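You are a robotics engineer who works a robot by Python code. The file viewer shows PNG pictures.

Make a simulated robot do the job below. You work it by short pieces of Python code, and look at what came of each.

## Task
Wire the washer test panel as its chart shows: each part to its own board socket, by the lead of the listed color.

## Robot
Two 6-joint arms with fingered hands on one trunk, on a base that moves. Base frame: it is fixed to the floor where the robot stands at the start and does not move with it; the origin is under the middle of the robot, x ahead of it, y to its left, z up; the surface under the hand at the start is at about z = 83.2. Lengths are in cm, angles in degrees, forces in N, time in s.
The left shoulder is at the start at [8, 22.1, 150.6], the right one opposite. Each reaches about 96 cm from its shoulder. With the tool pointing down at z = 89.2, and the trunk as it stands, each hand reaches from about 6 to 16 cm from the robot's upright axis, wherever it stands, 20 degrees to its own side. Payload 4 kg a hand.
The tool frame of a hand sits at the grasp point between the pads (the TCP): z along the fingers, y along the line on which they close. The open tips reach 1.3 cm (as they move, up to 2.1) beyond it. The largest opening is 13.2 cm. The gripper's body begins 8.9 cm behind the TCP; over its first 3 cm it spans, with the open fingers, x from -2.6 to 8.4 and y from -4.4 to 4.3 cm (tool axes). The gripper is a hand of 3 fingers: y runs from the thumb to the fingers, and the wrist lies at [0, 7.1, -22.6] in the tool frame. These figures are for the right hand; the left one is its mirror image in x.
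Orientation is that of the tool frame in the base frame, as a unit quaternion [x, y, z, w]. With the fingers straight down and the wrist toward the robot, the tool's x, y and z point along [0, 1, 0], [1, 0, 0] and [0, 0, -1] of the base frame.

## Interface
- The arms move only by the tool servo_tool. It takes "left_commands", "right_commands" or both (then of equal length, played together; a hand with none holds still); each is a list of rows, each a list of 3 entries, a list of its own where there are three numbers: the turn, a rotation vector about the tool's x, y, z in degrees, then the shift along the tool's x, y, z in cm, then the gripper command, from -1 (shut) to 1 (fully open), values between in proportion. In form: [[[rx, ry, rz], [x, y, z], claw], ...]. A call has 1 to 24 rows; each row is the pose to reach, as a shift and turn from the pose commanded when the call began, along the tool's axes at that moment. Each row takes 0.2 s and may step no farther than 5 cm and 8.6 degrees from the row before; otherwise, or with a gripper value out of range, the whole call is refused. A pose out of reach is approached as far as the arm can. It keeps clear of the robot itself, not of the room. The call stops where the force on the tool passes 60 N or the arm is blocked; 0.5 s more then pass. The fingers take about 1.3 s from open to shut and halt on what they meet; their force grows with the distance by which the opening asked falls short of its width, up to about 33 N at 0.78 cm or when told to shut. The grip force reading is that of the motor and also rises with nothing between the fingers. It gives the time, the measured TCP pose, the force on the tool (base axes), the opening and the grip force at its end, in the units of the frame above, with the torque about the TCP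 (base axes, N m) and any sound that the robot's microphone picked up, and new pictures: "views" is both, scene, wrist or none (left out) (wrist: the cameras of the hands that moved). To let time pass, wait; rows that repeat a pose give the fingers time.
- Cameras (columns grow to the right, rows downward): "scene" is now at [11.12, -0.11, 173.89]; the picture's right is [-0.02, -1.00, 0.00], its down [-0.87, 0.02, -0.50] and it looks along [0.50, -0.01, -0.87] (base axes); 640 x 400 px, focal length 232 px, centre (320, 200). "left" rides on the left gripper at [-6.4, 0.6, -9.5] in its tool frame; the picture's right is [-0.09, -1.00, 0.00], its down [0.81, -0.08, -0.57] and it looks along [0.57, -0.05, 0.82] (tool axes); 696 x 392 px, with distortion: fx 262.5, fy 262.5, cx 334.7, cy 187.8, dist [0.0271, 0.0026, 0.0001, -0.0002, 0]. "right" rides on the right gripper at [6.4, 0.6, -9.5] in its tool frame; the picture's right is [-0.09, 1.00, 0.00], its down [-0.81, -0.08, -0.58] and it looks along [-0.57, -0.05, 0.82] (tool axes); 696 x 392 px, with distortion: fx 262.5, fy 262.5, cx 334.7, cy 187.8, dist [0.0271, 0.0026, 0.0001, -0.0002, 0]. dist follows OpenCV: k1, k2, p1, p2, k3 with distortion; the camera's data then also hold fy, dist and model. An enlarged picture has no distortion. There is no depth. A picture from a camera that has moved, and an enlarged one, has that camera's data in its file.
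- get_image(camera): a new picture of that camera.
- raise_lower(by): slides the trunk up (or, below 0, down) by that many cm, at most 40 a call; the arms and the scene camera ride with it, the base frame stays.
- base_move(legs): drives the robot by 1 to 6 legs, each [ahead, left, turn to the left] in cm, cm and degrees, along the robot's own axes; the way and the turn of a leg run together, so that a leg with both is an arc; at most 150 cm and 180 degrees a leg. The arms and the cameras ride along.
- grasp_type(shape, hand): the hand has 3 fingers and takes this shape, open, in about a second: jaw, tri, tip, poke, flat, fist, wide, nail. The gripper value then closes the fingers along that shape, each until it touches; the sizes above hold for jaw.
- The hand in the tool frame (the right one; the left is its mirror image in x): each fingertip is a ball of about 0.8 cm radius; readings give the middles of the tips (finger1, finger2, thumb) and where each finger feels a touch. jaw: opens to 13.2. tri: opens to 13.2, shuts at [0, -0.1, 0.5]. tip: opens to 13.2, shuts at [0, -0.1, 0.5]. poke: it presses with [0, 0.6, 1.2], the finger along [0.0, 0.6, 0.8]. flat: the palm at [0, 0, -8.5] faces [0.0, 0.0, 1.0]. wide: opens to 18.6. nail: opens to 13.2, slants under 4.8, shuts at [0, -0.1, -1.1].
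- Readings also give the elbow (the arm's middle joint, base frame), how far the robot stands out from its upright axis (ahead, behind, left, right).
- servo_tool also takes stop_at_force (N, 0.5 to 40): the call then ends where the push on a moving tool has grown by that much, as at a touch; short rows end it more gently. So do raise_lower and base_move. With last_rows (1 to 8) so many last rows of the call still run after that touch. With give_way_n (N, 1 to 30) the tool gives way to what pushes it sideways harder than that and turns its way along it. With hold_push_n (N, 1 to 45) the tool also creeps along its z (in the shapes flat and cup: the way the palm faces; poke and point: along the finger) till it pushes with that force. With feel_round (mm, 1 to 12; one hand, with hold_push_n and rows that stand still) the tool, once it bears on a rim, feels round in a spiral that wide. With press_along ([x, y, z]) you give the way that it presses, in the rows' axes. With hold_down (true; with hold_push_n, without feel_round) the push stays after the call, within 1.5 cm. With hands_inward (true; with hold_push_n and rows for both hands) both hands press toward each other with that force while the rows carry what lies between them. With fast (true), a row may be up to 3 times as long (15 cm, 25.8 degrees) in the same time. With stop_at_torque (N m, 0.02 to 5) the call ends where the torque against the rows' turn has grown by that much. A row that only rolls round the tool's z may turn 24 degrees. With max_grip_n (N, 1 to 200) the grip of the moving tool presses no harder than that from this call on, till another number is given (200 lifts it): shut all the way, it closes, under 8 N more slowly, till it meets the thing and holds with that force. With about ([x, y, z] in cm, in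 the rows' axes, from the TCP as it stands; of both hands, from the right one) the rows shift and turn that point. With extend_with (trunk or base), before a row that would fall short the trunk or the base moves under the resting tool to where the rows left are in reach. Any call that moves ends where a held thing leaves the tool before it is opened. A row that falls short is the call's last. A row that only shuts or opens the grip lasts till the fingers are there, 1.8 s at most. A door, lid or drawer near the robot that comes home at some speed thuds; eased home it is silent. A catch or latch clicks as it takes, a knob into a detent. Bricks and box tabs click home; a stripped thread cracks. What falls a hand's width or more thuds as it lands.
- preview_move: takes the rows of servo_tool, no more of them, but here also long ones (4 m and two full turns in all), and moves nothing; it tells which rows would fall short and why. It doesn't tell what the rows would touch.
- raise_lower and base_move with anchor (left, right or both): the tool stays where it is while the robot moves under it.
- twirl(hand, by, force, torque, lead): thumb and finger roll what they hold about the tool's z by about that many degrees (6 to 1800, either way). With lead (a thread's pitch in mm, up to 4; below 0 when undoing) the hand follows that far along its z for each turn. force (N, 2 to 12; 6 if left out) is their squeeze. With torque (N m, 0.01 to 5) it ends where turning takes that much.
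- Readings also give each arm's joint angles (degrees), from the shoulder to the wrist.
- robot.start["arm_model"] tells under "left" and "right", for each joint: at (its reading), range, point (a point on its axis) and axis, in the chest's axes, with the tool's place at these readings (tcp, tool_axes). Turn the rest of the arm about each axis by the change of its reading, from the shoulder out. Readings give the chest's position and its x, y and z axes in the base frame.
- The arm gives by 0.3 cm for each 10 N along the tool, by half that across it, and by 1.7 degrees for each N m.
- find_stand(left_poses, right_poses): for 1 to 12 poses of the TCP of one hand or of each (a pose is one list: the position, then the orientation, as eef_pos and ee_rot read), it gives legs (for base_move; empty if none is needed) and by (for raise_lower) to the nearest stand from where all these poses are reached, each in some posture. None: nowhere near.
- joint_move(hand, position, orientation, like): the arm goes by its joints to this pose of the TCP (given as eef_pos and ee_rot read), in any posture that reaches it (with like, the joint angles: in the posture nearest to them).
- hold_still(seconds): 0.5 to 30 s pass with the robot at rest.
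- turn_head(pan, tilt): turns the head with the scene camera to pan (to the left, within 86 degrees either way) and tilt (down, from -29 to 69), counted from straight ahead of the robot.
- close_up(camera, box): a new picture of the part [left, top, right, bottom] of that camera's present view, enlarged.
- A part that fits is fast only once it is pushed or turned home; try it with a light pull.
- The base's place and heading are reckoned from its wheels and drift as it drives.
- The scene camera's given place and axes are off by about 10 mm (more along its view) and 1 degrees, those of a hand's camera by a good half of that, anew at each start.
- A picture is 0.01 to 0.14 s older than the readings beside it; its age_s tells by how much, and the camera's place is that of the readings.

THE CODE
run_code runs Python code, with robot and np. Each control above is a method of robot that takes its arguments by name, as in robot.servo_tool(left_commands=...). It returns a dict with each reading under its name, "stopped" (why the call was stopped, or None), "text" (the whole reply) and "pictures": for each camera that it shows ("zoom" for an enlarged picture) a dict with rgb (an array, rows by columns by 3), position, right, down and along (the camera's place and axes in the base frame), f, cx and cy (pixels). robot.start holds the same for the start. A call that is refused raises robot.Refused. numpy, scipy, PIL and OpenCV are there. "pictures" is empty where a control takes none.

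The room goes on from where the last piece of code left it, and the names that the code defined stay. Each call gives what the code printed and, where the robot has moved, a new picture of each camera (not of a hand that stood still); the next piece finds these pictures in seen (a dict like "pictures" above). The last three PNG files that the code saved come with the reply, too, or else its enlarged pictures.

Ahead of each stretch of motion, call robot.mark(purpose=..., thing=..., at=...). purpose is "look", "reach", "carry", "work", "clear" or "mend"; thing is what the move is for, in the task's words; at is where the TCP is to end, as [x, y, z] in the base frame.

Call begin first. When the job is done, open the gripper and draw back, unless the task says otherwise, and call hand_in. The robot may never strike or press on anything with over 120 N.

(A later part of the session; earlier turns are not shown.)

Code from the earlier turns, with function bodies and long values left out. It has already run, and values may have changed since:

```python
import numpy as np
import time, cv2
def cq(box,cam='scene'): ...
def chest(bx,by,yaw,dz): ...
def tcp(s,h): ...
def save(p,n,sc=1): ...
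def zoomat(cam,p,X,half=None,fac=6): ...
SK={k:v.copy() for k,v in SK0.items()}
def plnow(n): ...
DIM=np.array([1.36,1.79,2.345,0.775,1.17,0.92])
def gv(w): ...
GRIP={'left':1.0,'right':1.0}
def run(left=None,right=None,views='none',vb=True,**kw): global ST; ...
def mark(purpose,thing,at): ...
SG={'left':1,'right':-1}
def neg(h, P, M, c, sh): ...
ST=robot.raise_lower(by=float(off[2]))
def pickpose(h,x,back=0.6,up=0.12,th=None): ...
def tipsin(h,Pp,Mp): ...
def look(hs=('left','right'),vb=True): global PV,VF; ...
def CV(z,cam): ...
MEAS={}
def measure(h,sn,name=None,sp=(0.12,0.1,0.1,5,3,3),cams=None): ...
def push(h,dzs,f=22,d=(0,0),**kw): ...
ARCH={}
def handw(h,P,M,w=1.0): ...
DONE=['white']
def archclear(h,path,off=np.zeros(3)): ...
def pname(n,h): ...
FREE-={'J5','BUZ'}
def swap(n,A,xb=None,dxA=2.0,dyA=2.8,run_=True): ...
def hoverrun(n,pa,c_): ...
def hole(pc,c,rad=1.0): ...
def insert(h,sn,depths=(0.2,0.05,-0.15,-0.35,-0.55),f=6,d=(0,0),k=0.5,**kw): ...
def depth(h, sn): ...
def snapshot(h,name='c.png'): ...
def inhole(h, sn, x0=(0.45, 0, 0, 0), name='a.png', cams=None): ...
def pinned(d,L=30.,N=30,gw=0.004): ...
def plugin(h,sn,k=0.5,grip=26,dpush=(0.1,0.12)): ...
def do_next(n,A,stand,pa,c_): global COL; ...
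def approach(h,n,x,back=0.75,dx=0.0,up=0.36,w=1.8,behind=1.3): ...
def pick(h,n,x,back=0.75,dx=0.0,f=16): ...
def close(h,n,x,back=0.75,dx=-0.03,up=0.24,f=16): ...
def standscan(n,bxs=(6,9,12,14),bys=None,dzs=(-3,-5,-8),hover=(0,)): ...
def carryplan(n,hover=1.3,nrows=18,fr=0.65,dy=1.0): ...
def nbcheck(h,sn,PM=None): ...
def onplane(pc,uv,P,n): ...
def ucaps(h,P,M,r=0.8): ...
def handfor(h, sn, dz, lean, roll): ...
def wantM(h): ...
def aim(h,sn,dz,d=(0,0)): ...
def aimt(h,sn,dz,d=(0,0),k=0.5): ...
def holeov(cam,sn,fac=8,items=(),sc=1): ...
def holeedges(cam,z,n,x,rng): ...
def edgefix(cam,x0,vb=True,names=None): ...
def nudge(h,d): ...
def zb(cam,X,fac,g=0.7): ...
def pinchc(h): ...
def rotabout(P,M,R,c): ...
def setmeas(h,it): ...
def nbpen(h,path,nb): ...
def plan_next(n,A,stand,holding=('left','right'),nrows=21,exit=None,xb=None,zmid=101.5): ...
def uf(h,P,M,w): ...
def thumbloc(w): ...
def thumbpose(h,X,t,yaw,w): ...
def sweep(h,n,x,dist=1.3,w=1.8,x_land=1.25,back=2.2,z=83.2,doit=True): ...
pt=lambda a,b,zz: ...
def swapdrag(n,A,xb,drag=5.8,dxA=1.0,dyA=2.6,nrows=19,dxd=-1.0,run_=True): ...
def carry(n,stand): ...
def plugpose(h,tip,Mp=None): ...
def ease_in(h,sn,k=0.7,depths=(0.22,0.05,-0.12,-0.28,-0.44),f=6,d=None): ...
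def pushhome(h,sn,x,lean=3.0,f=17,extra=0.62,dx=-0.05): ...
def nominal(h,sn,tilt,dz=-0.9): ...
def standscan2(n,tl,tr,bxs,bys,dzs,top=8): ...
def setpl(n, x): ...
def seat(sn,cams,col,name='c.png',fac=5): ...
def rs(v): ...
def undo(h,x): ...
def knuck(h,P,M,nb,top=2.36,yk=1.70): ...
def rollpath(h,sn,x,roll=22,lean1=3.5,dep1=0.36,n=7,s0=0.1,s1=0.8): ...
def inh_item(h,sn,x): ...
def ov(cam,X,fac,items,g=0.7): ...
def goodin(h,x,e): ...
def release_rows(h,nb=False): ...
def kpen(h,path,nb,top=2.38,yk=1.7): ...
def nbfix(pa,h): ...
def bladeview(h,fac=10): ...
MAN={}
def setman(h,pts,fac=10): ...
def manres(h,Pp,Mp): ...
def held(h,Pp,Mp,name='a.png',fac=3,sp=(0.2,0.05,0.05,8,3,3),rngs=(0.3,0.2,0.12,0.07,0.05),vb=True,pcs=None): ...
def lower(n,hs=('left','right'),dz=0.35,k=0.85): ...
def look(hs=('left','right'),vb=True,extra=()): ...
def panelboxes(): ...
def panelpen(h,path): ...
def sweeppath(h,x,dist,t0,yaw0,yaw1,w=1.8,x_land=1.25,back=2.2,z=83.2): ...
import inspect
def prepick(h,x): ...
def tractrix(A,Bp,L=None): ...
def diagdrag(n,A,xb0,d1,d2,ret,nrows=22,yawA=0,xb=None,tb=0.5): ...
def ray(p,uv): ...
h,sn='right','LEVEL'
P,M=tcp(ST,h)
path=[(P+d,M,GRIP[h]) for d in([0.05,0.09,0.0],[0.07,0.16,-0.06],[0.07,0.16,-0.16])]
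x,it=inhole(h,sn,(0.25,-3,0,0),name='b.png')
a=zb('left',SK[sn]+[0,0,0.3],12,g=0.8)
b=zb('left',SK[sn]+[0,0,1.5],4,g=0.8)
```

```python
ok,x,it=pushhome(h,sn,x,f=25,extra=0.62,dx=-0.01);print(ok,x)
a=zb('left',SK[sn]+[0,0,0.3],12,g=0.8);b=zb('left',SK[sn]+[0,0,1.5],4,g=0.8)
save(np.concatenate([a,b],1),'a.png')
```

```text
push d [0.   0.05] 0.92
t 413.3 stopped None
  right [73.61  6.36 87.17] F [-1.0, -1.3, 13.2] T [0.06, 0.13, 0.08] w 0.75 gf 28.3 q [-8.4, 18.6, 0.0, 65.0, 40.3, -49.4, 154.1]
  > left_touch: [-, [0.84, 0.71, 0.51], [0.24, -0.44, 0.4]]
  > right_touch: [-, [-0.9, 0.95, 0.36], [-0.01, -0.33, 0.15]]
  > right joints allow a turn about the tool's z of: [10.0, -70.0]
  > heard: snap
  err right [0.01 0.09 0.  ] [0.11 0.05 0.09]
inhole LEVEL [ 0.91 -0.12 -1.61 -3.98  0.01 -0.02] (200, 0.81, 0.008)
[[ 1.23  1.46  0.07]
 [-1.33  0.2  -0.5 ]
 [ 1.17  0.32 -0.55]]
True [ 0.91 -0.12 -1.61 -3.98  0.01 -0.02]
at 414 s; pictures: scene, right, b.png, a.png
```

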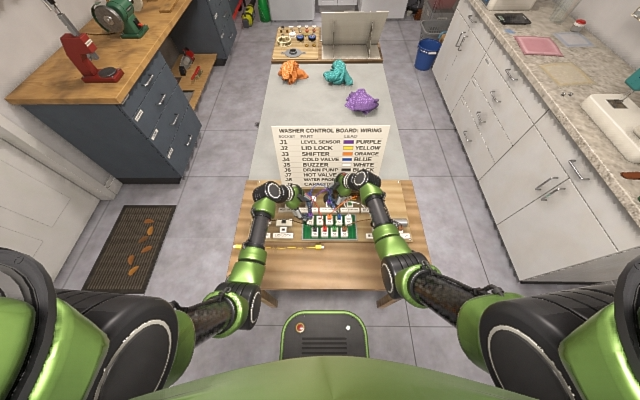

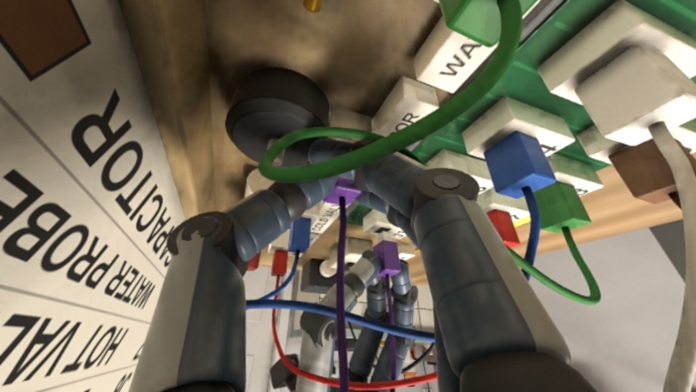

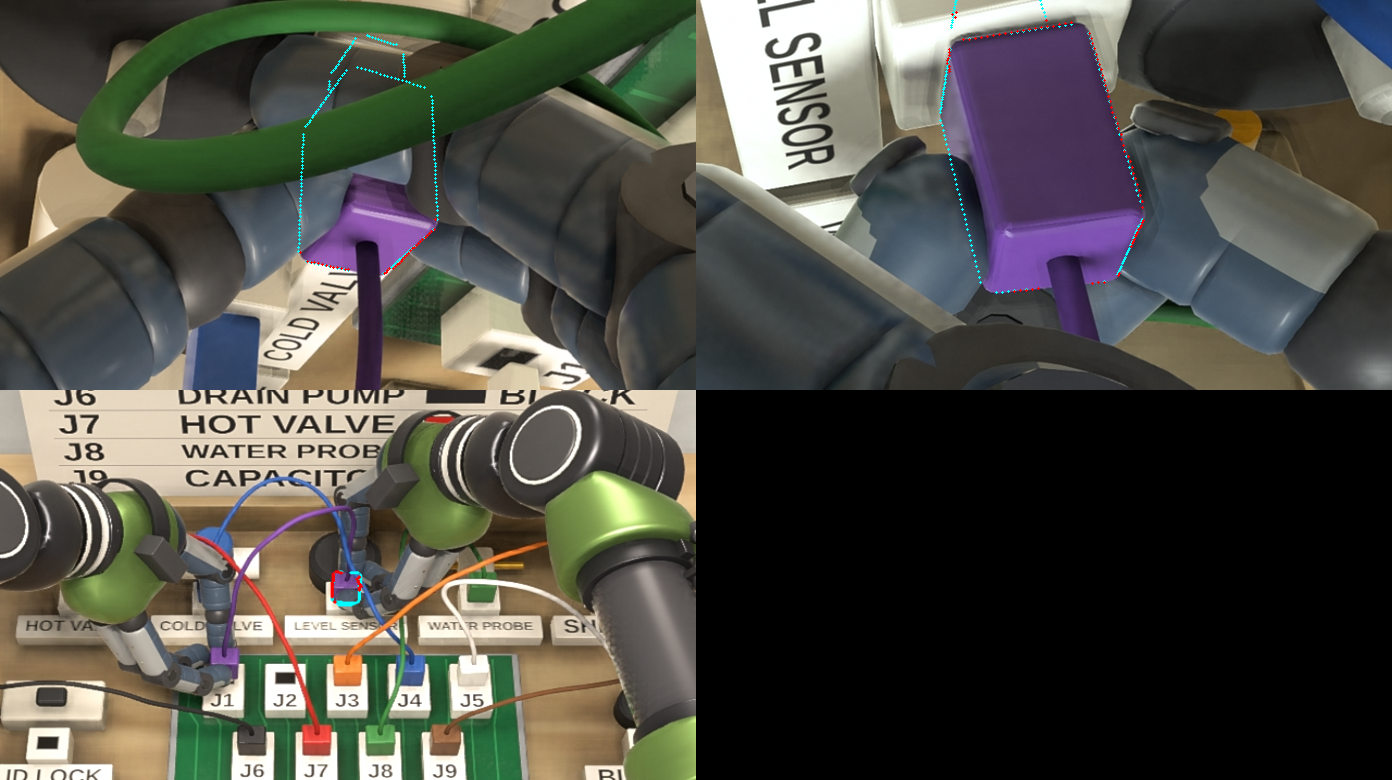

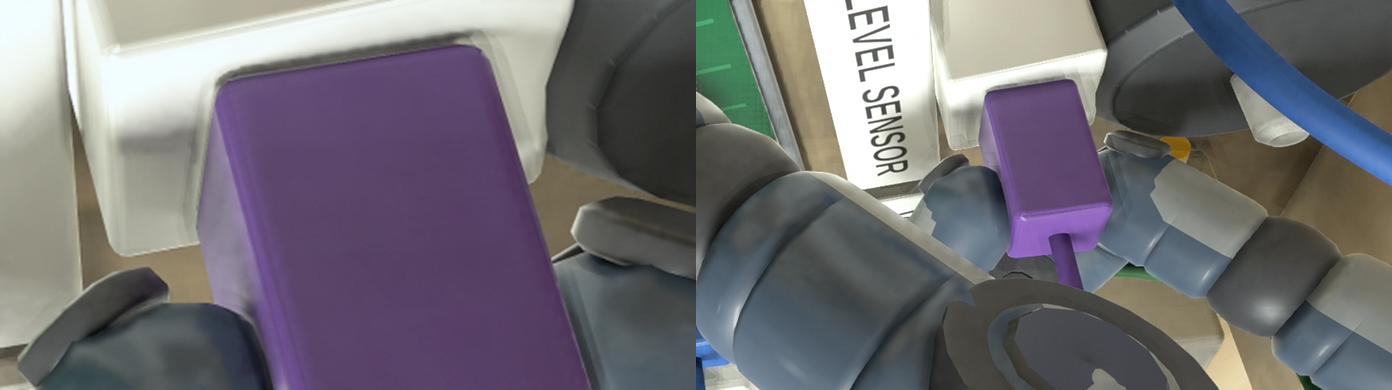

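```python
h,sn='left','J1'
look();measure(h,sn,sp=(0.08,0.08,0.08,2.5,1.5,1.5))
save(np.concatenate([holeov('left',sn,8,[(*MEAS[h],DIM)]),holeov('right',sn,10,[(*MEAS[h],DIM)])],1),'c.png')
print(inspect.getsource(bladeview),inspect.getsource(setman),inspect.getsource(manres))
```

```text
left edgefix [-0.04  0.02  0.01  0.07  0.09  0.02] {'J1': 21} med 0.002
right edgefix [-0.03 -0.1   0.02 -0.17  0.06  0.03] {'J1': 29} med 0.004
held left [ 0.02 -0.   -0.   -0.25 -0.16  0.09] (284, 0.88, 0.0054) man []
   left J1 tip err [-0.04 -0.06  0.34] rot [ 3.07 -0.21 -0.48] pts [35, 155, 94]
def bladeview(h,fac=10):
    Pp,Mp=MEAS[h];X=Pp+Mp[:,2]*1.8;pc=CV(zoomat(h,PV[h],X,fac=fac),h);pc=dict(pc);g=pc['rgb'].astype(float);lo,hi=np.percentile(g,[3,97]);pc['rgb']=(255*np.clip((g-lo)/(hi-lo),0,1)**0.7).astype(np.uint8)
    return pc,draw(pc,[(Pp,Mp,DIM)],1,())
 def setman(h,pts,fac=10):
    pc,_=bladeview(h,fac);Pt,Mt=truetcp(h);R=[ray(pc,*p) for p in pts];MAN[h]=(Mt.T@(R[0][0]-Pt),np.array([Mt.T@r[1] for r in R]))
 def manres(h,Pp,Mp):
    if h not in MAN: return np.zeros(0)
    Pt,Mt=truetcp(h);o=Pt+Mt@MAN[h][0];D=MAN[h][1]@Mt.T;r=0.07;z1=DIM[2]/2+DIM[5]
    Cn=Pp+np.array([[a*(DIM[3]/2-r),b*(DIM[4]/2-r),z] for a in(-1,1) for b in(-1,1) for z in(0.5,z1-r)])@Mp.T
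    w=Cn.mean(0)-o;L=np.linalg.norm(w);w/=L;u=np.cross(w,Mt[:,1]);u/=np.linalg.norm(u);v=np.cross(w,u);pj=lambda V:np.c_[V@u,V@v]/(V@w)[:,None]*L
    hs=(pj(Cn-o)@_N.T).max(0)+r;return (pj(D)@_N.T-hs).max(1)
at 414 s; pictures: a.png, c.png
```

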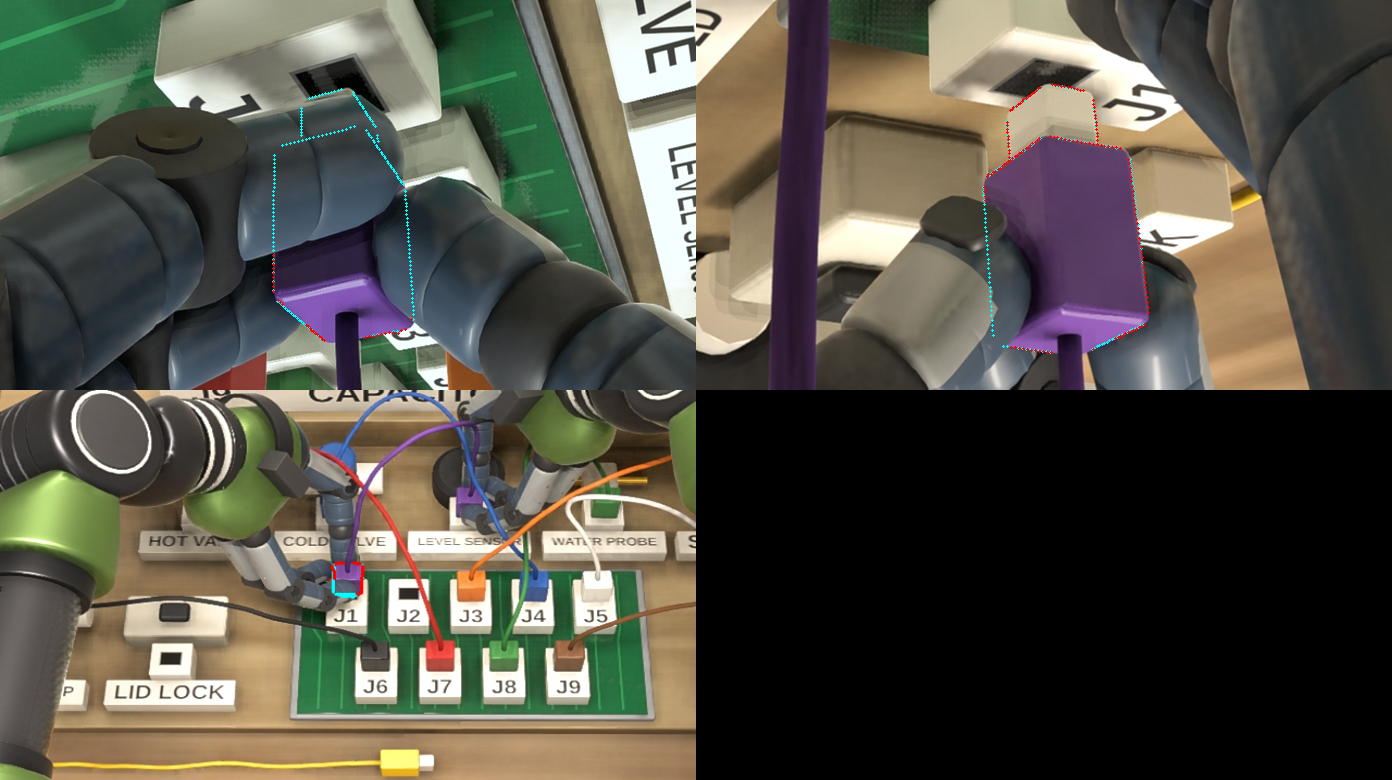

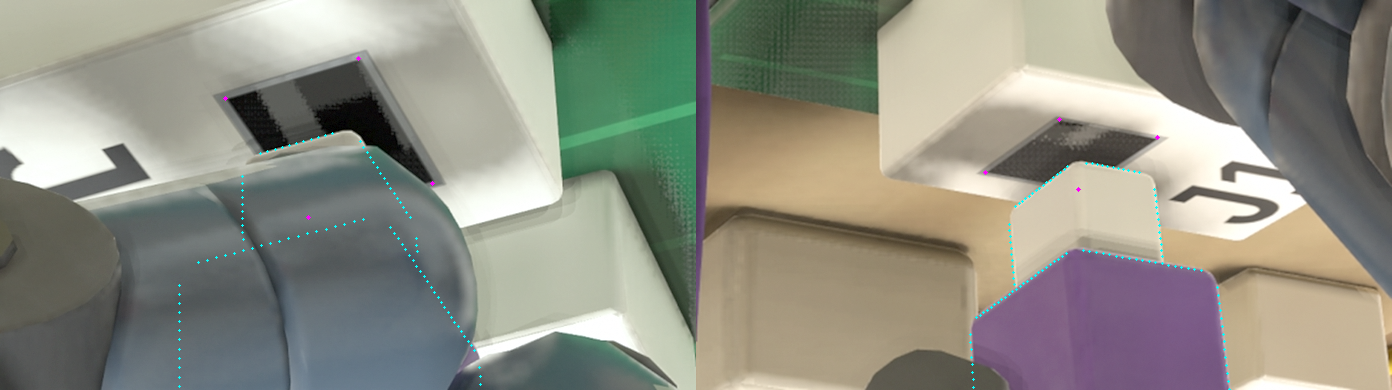

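```python
x,it,e=ease_in(h,sn,k=0.8,depths=(0.2,0.05,-0.12,-0.28,-0.46))
print(x,e,goodin(h,x,e))
if goodin(h,x,e): ok,x,it=pushhome(h,sn,x,f=25,extra=0.6);print(ok,x)
save(np.concatenate([zb('right',SK[sn]+[0,0,0.5],10,g=0.8),zb('left',SK[sn]+[0,0,1],4,g=0.8)],1),'c.png')
```

```text
t 415.3 stopped None
  left [66.72 15.89 87.96] F [-1.7, 1.2, 3.4] T [-0.01, -0.01, -0.01] w 0.6 gf 16.0 q [-4.3, 8.0, 0.0, 80.7, 41.4, -58.8, 153.7]
  > left_touch: [[-0.76, -0.1, 1.13], [0.84, 0.8, 0.51], [0.36, -0.51, 0.25]]
  > right_touch: [-, [-0.9, 0.92, 0.36], [-0.08, -0.26, 0.06]]
  > left joints allow a turn about the tool's z of: [120.0, -10.0]
  err left [0.06 0.01 0.06] [-0.11 -0.17  0.11]
  by hand: tip [-0.2   0.18 -0.23] rot [ 2.99 -0.04  0.06]
inhole J1 [ 0.2   1.75  1.03 -0.71  0.01  0.  ] (277, 0.67, 0.0112)
[[ 0.7  -1.9   0.22]
 [-1.29 -0.3  -0.5 ]
 [ 1.21 -0.46 -0.47]]
[ 0.2   1.75  1.03 -0.71  0.01  0.  ] [-0.2   0.18 -0.23] True
  push d [-0.1   0.01] 1.25
t 417.1 stopped None
  left [66.69 15.8  87.11] F [-0.5, -0.1, 12.8] T [-0.08, 0.08, 0.01] w 0.65 gf 27.8 q [-4.1, 8.4, 0.0, 78.6, 42.5, -57.8, 152.2]
  > left_touch: [-, [0.88, 0.93, 0.5], [0.12, -0.43, 0.18]]
  > right_touch: [-, [-0.91, 0.9, 0.41], [0.02, -0.29, 0.14]]
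  > left joints allow a turn about the tool's z of: [150.0, -10.0]
  > heard: snap
  err left [ 0.13 -0.23  0.31] [-0.39  0.09 -0.21]
inhole J1 [ 0.83 -0.81 -4.21  2.68 -0.06  0.02] (230, 0.66, 0.0127)
[[ 1.42 -1.51  0.17]
 [-1.09 -0.11 -0.44]
 [ 1.34 -0.2  -0.34]]
True [ 0.83 -0.81 -4.21  2.68 -0.06  0.02]
at 417 s; pictures: scene, left, a.png, c.png
```

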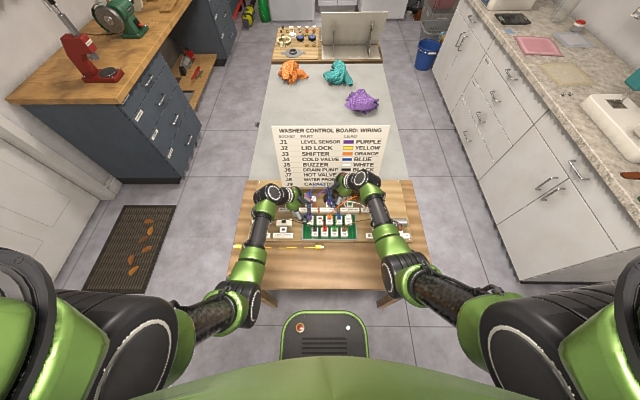

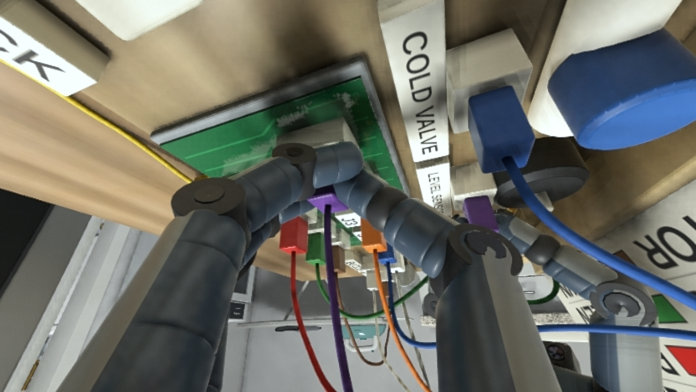

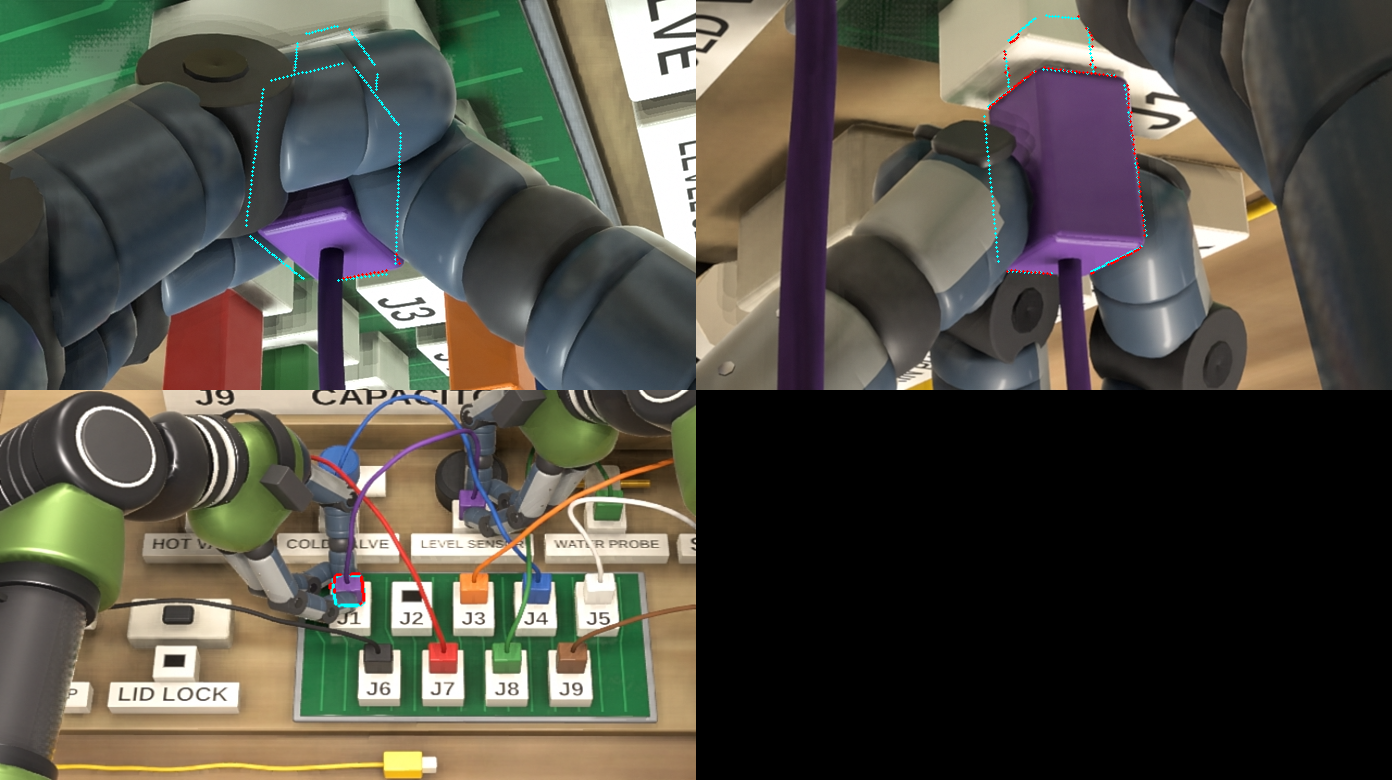

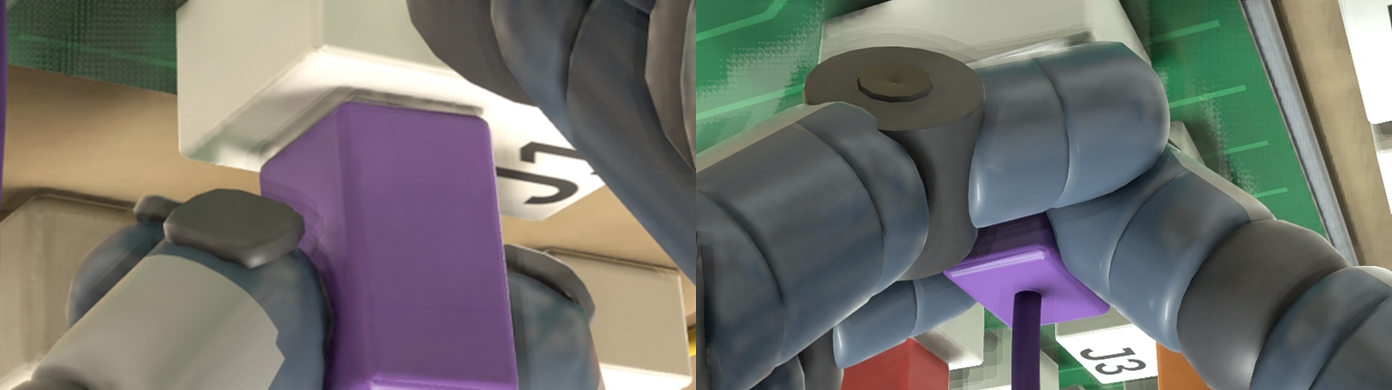

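```python
r=push(h,[0.1,0.22,0.32],f=25,d=(0.08,0.0))
look(vb=False);x,it=inhole(h,sn,(0.9,0,0,0),name='a.png');print(tipsin(h,*it[:2]))
save(np.concatenate([zb('right',SK[sn]+[0,0,0.5],10,g=0.8),zb('left',SK[sn]+[0,0,1],4,g=0.8)],1),'c.png')
```

```text
t 417.9 stopped None
  left [66.83 15.89 87.22] F [-1.7, 0.0, 17.8] T [-0.06, 0.17, -0.03] w 0.69 gf 27.9 q [-4.1, 8.6, 0.0, 78.1, 42.6, -57.6, 152.1]
  > left_touch: [-, [0.94, 0.89, 0.51], [0.11, -0.43, 0.17]]
  > right_touch: [-, [-0.95, 0.84, 0.36], [0.02, -0.39, 0.04]]
  > left joints allow a turn about the tool's z of: [330.0, -10.0]
  err left [0.05 0.05 0.3 ] [-0.12  0.11  0.1 ]
inhole J1 [ 0.68 -0.31  4.22  2.98  0.03  0.02] (250, 0.56, 0.015)
[[ 1.19 -1.55  0.24]
 [-1.33 -0.21 -0.16]
 [ 1.02 -0.24 -0.27]]
at 418 s; pictures: scene, a.png, c.png
```

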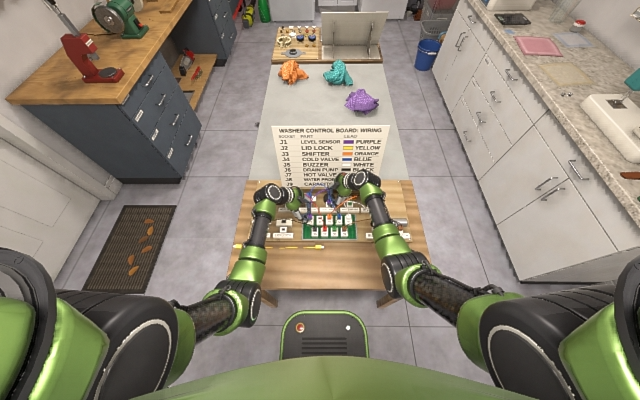

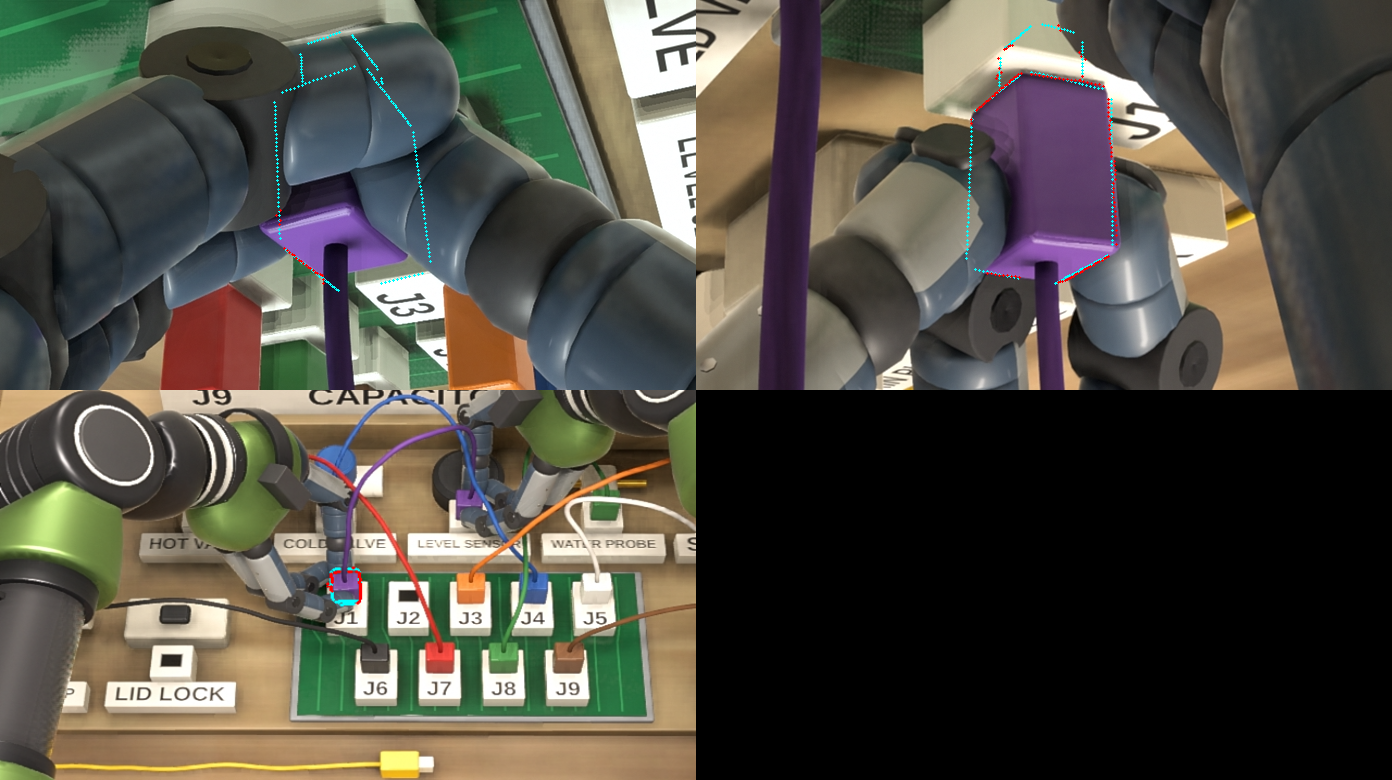

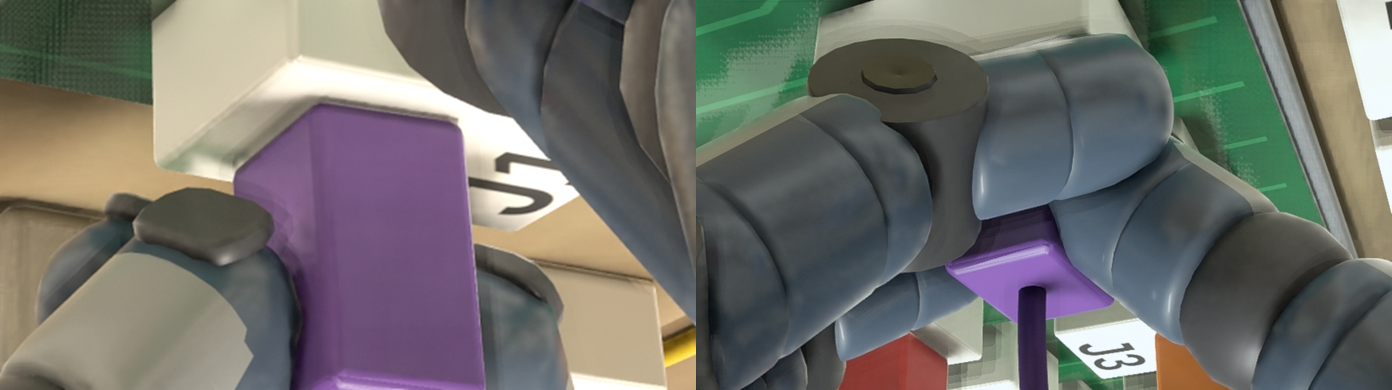

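```python
print(type(DONE),ARCH.keys(),FREE)
(DONE.add if isinstance(DONE,set) else DONE.append)('purple');MAN.clear()
for n,c,hs in panelboxes(): print(n,np.round(c,1),np.round(hs,1))
for h in SG:
    x=plnow(pname('yellow',h));res=[]
    for t0 in (15,22,30,38):
        for yaw0 in (0,6,12,18):
            for dist in (3,3.5,4.0):
                pre,path=sweeppath(h,x,dist,t0,-SG[h]*yaw0,-SG[h]*12)
                pp=panelpen(h,[pre]+path);res.append((round(max(pp)[0],2),max(pp)[1],int(np.argmax([a[0] for a in pp])),t0,yaw0,dist))
    res.sort();print(h,x);[print('  ',r) for r in res[:10]]
    for dist in(2.5,3,3.5,4):
        print('  pick',dist,[panelpen(h,[(*pickpose(h,x+[-dist,0,-SG[h]*yy],0.78,0.24),gv(1.8))])[0] for yy in(6,10,14)])
```

```text
<class 'list'> dict_keys(['purple', 'yellow', 'orange', 'blue', 'white', 'black', 'red', 'green', 'brown']) {'LID', 'J2'}
panel [70.8  7.7 82.6] [13.9 34.4  0.6]
pcb [63.6  7.1 82.8] [ 6.1 11.   0.8]
labLID [58.9 26.1 83.3] [1.  4.2 1.3]
LID [61.2 26.1 83.8] [1.3 1.4 1.8]
labDRAIN [58.9 35.6 83.3] [1.  4.2 1.3]
DRAIN [61.2 35.6 83.8] [1.3 1.4 1.8]
plugDRAIN [61.2 35.6 85. ] [0.7 0.9 3. ]
labBUZ [ 58.9 -11.9  83.3] [1.  4.2 1.3]
BUZ [ 61.2 -11.9  83.8] [1.3 1.3 1.8]
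plugBUZ [ 61.2 -11.9  85. ] [0.7 0.9 3. ]
labCAP [ 58.9 -21.4  83.3] [1.  4.2 1.3]
CAP [ 61.2 -21.4  83.8] [1.3 1.4 1.8]
plugCAP [ 61.2 -21.4  85. ] [0.7 0.9 3. ]
J6 [60.1 13.1 83.8] [1.8 1.3 1.8]
plugJ6 [60.9 13.1 85. ] [0.7 0.9 3. ]
J7 [60.1  9.1 83.8] [1.8 1.3 1.8]
plugJ7 [60.9  9.1 85. ] [0.7 0.9 3. ]
J8 [60.1  5.1 83.8] [1.8 1.3 1.8]
plugJ8 [60.9  5.1 85. ] [0.7 0.9 3. ]
J9 [60.1  1.1 83.8] [1.8 1.3 1.8]
plugJ9 [60.9  1.1 85. ] [0.7 0.9 3. ]
left [54.7  43.39 -2.13]
   (-0.18, 'labDRAIN', 4, 15, 18, 3)
   (-0.18, 'labDRAIN', 4, 15, 18, 3.5)
   (-0.18, 'labDRAIN', 4, 15, 18, 4.0)
   (-0.15, 'labDRAIN', 4, 22, 18, 3)
   (-0.15, 'labDRAIN', 4, 22, 18, 3.5)
   (-0.15, 'labDRAIN', 4, 22, 18, 4.0)
   (-0.08, 'labDRAIN', 4, 30, 18, 3)
   (-0.08, 'labDRAIN', 4, 30, 18, 3.5)
   (-0.08, 'labDRAIN', 4, 30, 18, 4.0)
   (-0.04, 'labDRAIN', 4, 15, 12, 3)
  pick 2.5 [(0.1, 'panel'), (-0.11, 'panel'), (-0.42, 'panel')]
  pick 3 [(-0.14, 'panel'), (-0.45, 'panel'), (-0.83, 'panel')]
  pick 3.5 [(-0.5, 'panel'), (-0.87, 'panel'), (-1.27, 'panel')]
  pick 4 [(-0.92, 'panel'), (-1.31, 'panel'), (-1.73, 'panel')]
right [54.49 10.79  0.17]
   (-0.33, 'panel', 4, 15, 18, 3)
   (-0.33, 'panel', 4, 15, 18, 3.5)
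   (-0.33, 'panel', 4, 15, 18, 4.0)
   (-0.32, 'panel', 4, 22, 18, 3)
   (-0.32, 'panel', 4, 22, 18, 3.5)
   (-0.32, 'panel', 4, 22, 18, 4.0)
   (-0.3, 'panel', 4, 30, 18, 3)
   (-0.3, 'panel', 4, 30, 18, 3.5)
   (-0.3, 'panel', 4, 30, 18, 4.0)
   (-0.27, 'panel', 4, 22, 12, 3)
  pick 2.5 [(0.11, 'panel'), (-0.09, 'panel'), (-0.4, 'panel')]
  pick 3 [(-0.14, 'panel'), (-0.44, 'panel'), (-0.81, 'panel')]
  pick 3.5 [(-0.5, 'panel'), (-0.85, 'panel'), (-1.25, 'panel')]
  pick 4 [(-0.91, 'panel'), (-1.29, 'panel'), (-1.7, 'panel')]
at 418 s; pictures: none, as the robot has not moved
```

```python
Xc=np.array([70,11,93.]);zs=CV(zoomat('scene',PV['scene'],Xc,fac=6),'scene');save(zs['rgb'],'a.png',2)
save(np.concatenate([PV['left']['rgb'],PV['right']['rgb']],0),'b.png',1.5)
for h in SG:
    for c in handw(h,*tcp(ST,h),1.0): print(h,[np.round(a,1) if not isinstance(a,str) else a for a in c])
```

```text
left [array([67.8, 15.2, 86.9]), array([69.3, 15.3, 88.6]), np.float64(0.8), 't1']
left [array([69.3, 15.3, 88.6]), array([71.9, 15.5, 91.4]), np.float64(1.0), 't2']
left [array([71.9, 15.5, 91.4]), array([71.2, 17.8, 95. ]), np.float64(1.2), 't3']
left [array([66. , 17.2, 86.1]), array([64.6, 18.6, 87.4]), np.float64(0.8), 'u1']
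left [array([64.6, 18.6, 87.4]), array([63.8, 20.7, 90.4]), np.float64(1.0), 'u2']
left [array([63.8, 20.7, 90.4]), array([66. , 21.6, 94.2]), np.float64(1.2), 'u3']
left [array([65. , 15.2, 87.1]), array([63.6, 16.7, 88.5]), np.float64(0.8), 'l1']
left [array([63.6, 16.7, 88.5]), array([62.8, 18.8, 91.5]), np.float64(1.0), 'l2']
left [array([62.8, 18.8, 91.5]), array([65. , 19.7, 95.3]), np.float64(1.2), 'l3']
left [array([69.9, 19.8, 97.4]), array([67. , 21.2, 97.2]), np.float64(3.0), 'palm']
left [array([68.7, 21.2, 98.8]), array([ 67. ,  24.1, 102.5]), np.float64(3.9), 'hand']
left [array([ 67. ,  24.1, 102.5]), array([ 63.8,  28.3, 107.1]), np.float64(4.0), 'flange']
left [array([69.5, 23.8, 97.5]), array([71. , 26.4, 94. ]), np.float64(0.8), 'brk']
left [array([71. , 26.4, 94. ]), array([71.1, 26.6, 94.1]), np.float64(1.8), 'cam']
right [array([74.8,  7.1, 87.2]), array([76.2,  7. , 88.9]), np.float64(0.8), 't1']
right [array([76.2,  7. , 88.9]), array([78.7,  6.8, 91.8]), np.float64(1.0), 't2']
right [array([78.7,  6.8, 91.8]), array([77.8,  4.6, 95.4]), np.float64(1.2), 't3']
right [array([73. ,  5.2, 86.3]), array([71.5,  3.8, 87.6]), np.float64(0.8), 'u1']
right [array([71.5,  3.8, 87.6]), array([70.5,  1.8, 90.7]), np.float64(1.0), 'u2']
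right [array([70.5,  1.8, 90.7]), array([72.5,  0.9, 94.5]), np.float64(1.2), 'u3']
right [array([72. ,  7.1, 87.3]), array([70.5,  5.7, 88.6]), np.float64(0.8), 'l1']
right [array([70.5,  5.7, 88.6]), array([69.5,  3.7, 91.6]), np.float64(1.0), 'l2']
right [array([69.5,  3.7, 91.6]), array([71.5,  2.9, 95.5]), np.float64(1.2), 'l3']
right [array([76.3,  2.7, 97.8]), array([73.4,  1.3, 97.6]), np.float64(3.0), 'palm']
right [array([75.1,  1.4, 99.3]), array([ 73.2,  -1.4, 102.9]), np.float64(3.9), 'hand']
right [array([ 73.2,  -1.4, 102.9]), array([ 69.6,  -5.4, 107.5]), np.float64(4.0), 'flange']
right [array([75.9, -1.3, 98. ]), array([77.4, -4. , 94.7]), np.float64(0.8), 'brk']
right [array([77.4, -4. , 94.7]), array([77.5, -4.1, 94.7]), np.float64(1.8), 'cam']
at 418 s; pictures: a.png, b.png
```

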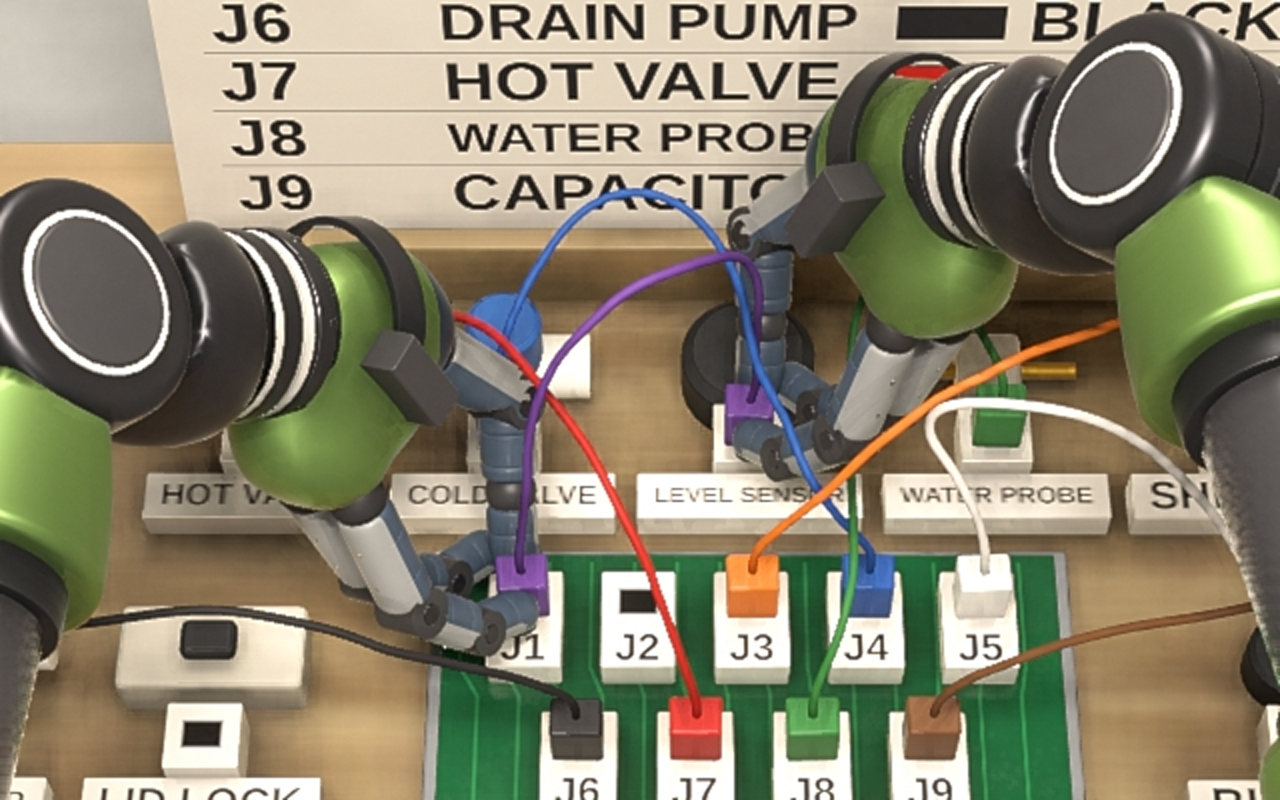

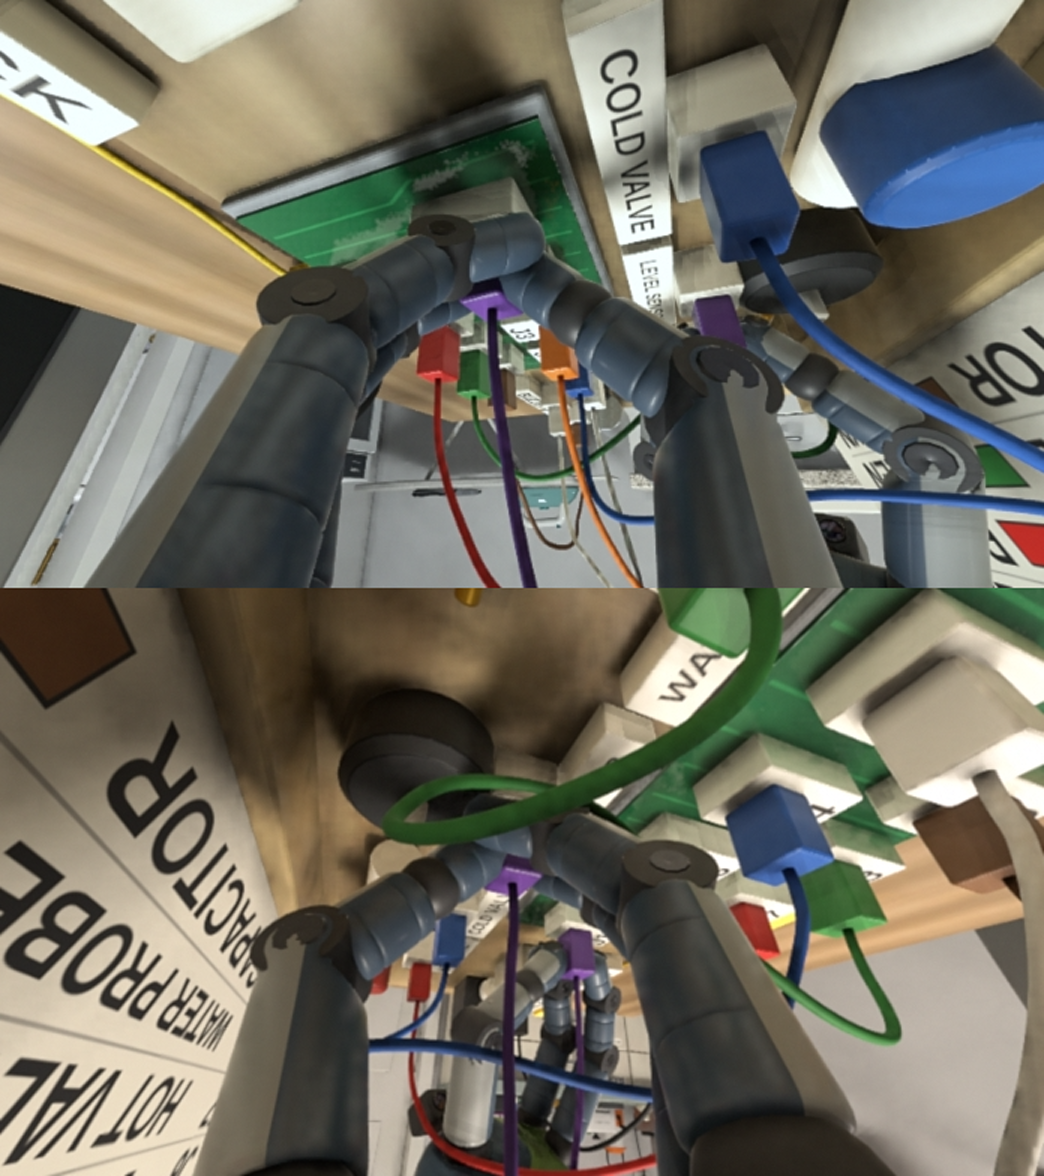

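```python
def tri(pa_,A,pb_,B,n=25):
    Bd=np.concatenate([np.linspace(a,b,n) for a,b in zip(B[:-1],B[1:])]);RB=[ray(pb_,s) for s in Bd];out=[]
    for uv in A:
        o1,d1=ray(pa_,uv);best=None
        for o2,d2 in RB:
            t=np.linalg.lstsq(np.c_[d1,-d2],o2-o1,rcond=None)[0];e=np.linalg.norm(o1+d1*t[0]-o2-d2*t[1])
            if t[0]>2 and (best is None or e<best[0]): best=(e,o1+d1*t[0])
        out.append(np.r_[best[1],best[0]])
    return np.array(out)
zr=CV(cq([0,0,696,392],'right'),'right');print(zr['rgb'].shape,zr['f'],PV['right']['f'])
save(zr['rgb'],'b.png',1.5)
```

```text
(390, 696, 3) 264.9 262.5
at 418 s; pictures: b.png
```

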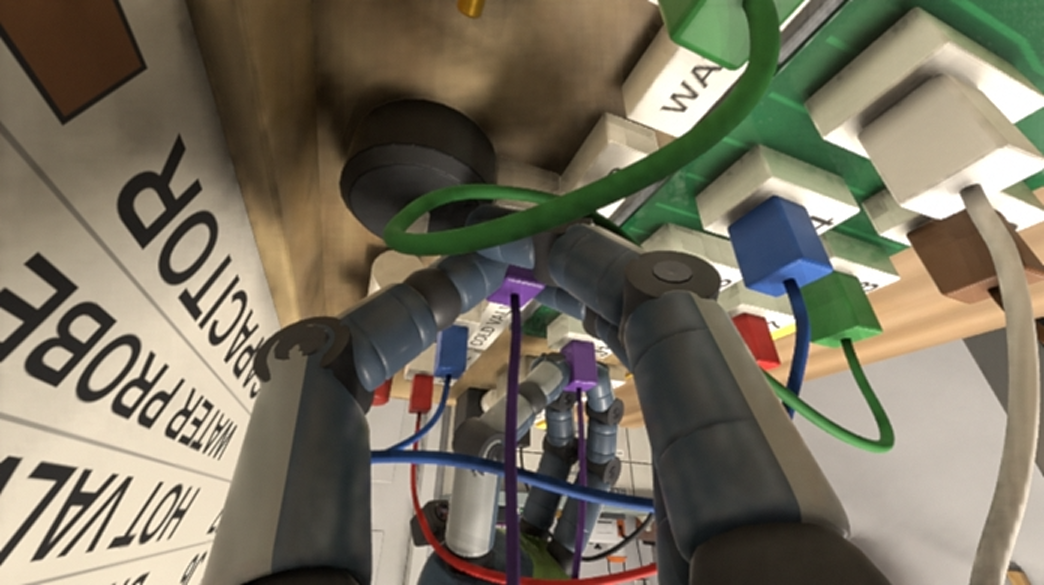

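```python
Sb=np.array([[872,560],[840,515],[812,475],[785,415],[760,360],[745,300],[725,250],[690,208],[640,190],[590,200],[550,245],[520,300],[510,335]])/2
Rb=np.array([[650,508],[600,497],[550,483],[500,468],[450,459],[400,456],[372,457]])/1.5
Wb=tri(zr,Rb,zs,Sb[:10]);print(Wb)
Sr=np.array([[695,710],[675,635],[645,555],[615,490],[580,430],[535,378],[495,335],[455,315]])/2
Rr=np.array([[655,570],[610,579],[560,582],[510,581],[470,570],[438,546],[418,510],[413,470],[418,420]])/1.5
Wr=tri(zr,Rr,zs,Sr);print(Wr)
print(ARCH['blue'][::4],ARCH['red'][::4])
```

```text
[[69.71  6.34 93.83  0.  ]
 [70.9   6.74 93.63  0.  ]
 [72.16  7.02 93.38  0.04]
 [73.45  7.24 93.1   0.02]
 [74.7   7.54 92.96  0.01]
 [75.9   7.93 92.94  0.  ]
 [76.56  8.29 92.98  0.03]]
[[65.56 11.83 95.64  0.02]
 [66.98 12.68 96.    0.01]
 [68.48 13.83 96.22  0.04]
 [70.02 15.15 96.34  0.02]
 [71.28 16.58 96.13  0.02]
 [72.62 17.21 95.35  0.48]
 [73.66 17.37 94.04  0.66]
 [74.12 17.44 92.44  0.2 ]
 [74.39 16.26 90.43  0.  ]]
[[73.5  16.21 87.92]
 [73.37 15.96 91.91]
 [72.74 14.78 95.65]
 [71.4  12.26 98.38]
 [69.57  8.82 99.  ]
 [67.92  5.72 97.21]
 [66.94  3.88 93.84]
 [66.61  3.25 89.92]] [[73.5  25.21 87.92]
 [72.85 24.37 91.75]
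 [71.3  22.35 94.8 ]
 [69.15 19.55 96.63]
 [66.73 16.42 97.  ]
 [64.41 13.39 95.89]
 [62.51 10.93 93.4 ]
 [61.39  9.47 89.89]]
at 418 s; pictures: none, as the robot has not moved
```

```python
h='right';x=plnow('yellowR');res=[]
for by in (23,25,27):
  for dz in (-23,-20):
    cP=chest(2,by,0,dz)
    for t0,yaw0 in ((22,10),(22,16),(30,12),(30,16),(36,16)):
        pre,path=sweeppath(h,x,3.5,t0,yaw0,12)
        m=min(neg(h,P,M,cP,1)[0] for P,M,g in [pre]+path);mp=neg(h,*pickpose(h,x+[-3.4,0.2,11]),cP,1)[0]
        ml=neg('left',*pickpose('left',np.array([52,36.5,-24.])),cP,1)[0]
        res.append((by,dz,t0,yaw0,round(m,1),round(mp,1),round(ml,1),max(panelpen(h,[pre]+path))[0],archclear(h,[pre]+path)))
for r in res: print(r)
```

```text
(23, -23, 22, 10, np.float64(12.8), np.float64(13.7), np.float64(24.6), -0.25, (-1.8, 't3', 'black', 0))
(23, -23, 22, 16, np.float64(13.4), np.float64(13.7), np.float64(24.6), -0.3, (-2.2, 't3', 'black', 0))
(23, -23, 30, 12, np.float64(13.4), np.float64(13.7), np.float64(24.6), -0.23, (-2.4, 't3', 'black', 0))
(23, -23, 30, 16, np.float64(13.4), np.float64(13.7), np.float64(24.6), -0.28, (-2.7, 't3', 'black', 0))
(23, -23, 36, 16, np.float64(13.4), np.float64(13.7), np.float64(24.6), -0.21, (-3.2, 't3', 'black', 0))
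(23, -20, 22, 10, np.float64(9.8), np.float64(10.1), np.float64(21.3), -0.25, (-1.8, 't3', 'black', 0))
(23, -20, 22, 16, np.float64(9.8), np.float64(10.1), np.float64(21.3), -0.3, (-2.2, 't3', 'black', 0))
(23, -20, 30, 12, np.float64(9.8), np.float64(10.1), np.float64(21.3), -0.23, (-2.4, 't3', 'black', 0))
(23, -20, 30, 16, np.float64(9.8), np.float64(10.1), np.float64(21.3), -0.28, (-2.7, 't3', 'black', 0))
(23, -20, 36, 16, np.float64(9.8), np.float64(10.1), np.float64(21.3), -0.21, (-3.2, 't3', 'black', 0))
(25, -23, 22, 10, np.float64(15.0), np.float64(15.4), np.float64(22.8), -0.25, (-1.8, 't3', 'black', 0))
(25, -23, 22, 16, np.float64(15.1), np.float64(15.4), np.float64(22.8), -0.3, (-2.2, 't3', 'black', 0))
(25, -23, 30, 12, np.float64(15.1), np.float64(15.4), np.float64(22.8), -0.23, (-2.4, 't3', 'black', 0))
(25, -23, 30, 16, np.float64(15.1), np.float64(15.4), np.float64(22.8), -0.28, (-2.7, 't3', 'black', 0))
(25, -23, 36, 16, np.float64(15.1), np.float64(15.4), np.float64(22.8), -0.21, (-3.2, 't3', 'black', 0))
(25, -20, 22, 10, np.float64(11.5), np.float64(11.9), np.float64(19.4), -0.25, (-1.8, 't3', 'black', 0))
(25, -20, 22, 16, np.float64(11.5), np.float64(11.9), np.float64(19.4), -0.3, (-2.2, 't3', 'black', 0))
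(25, -20, 30, 12, np.float64(11.5), np.float64(11.9), np.float64(19.4), -0.23, (-2.4, 't3', 'black', 0))
(25, -20, 30, 16, np.float64(11.5), np.float64(11.9), np.float64(19.4), -0.28, (-2.7, 't3', 'black', 0))
(25, -20, 36, 16, np.float64(11.5), np.float64(11.9), np.float64(19.4), -0.21, (-3.2, 't3', 'black', 0))
(27, -23, 22, 10, np.float64(16.8), np.float64(17.1), np.float64(21.0), -0.25, (-1.8, 't3', 'black', 0))
(27, -23, 22, 16, np.float64(16.8), np.float64(17.1), np.float64(21.0), -0.3, (-2.2, 't3', 'black', 0))
(27, -23, 30, 12, np.float64(16.8), np.float64(17.1), np.float64(21.0), -0.23, (-2.4, 't3', 'black', 0))
(27, -23, 30, 16, np.float64(16.8), np.float64(17.1), np.float64(21.0), -0.28, (-2.7, 't3', 'black', 0))
(27, -23, 36, 16, np.float64(16.8), np.float64(17.1), np.float64(21.0), -0.21, (-3.2, 't3', 'black', 0))
(27, -20, 22, 10, np.float64(13.3), np.float64(13.6), np.float64(17.6), -0.25, (-1.8, 't3', 'black', 0))
(27, -20, 22, 16, np.float64(13.3), np.float64(13.6), np.float64(17.6), -0.3, (-2.2, 't3', 'black', 0))
(27, -20, 30, 12, np.float64(13.3), np.float64(13.6), np.float64(17.6), -0.23, (-2.4, 't3', 'black', 0))
(27, -20, 30, 16, np.float64(13.3), np.float64(13.6), np.float64(17.6), -0.28, (-2.7, 't3', 'black', 0))
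(27, -20, 36, 16, np.float64(13.3), np.float64(13.6), np.float64(17.6), -0.21, (-3.2, 't3', 'black', 0))
at 418 s; pictures: none, as the robot has not moved
```

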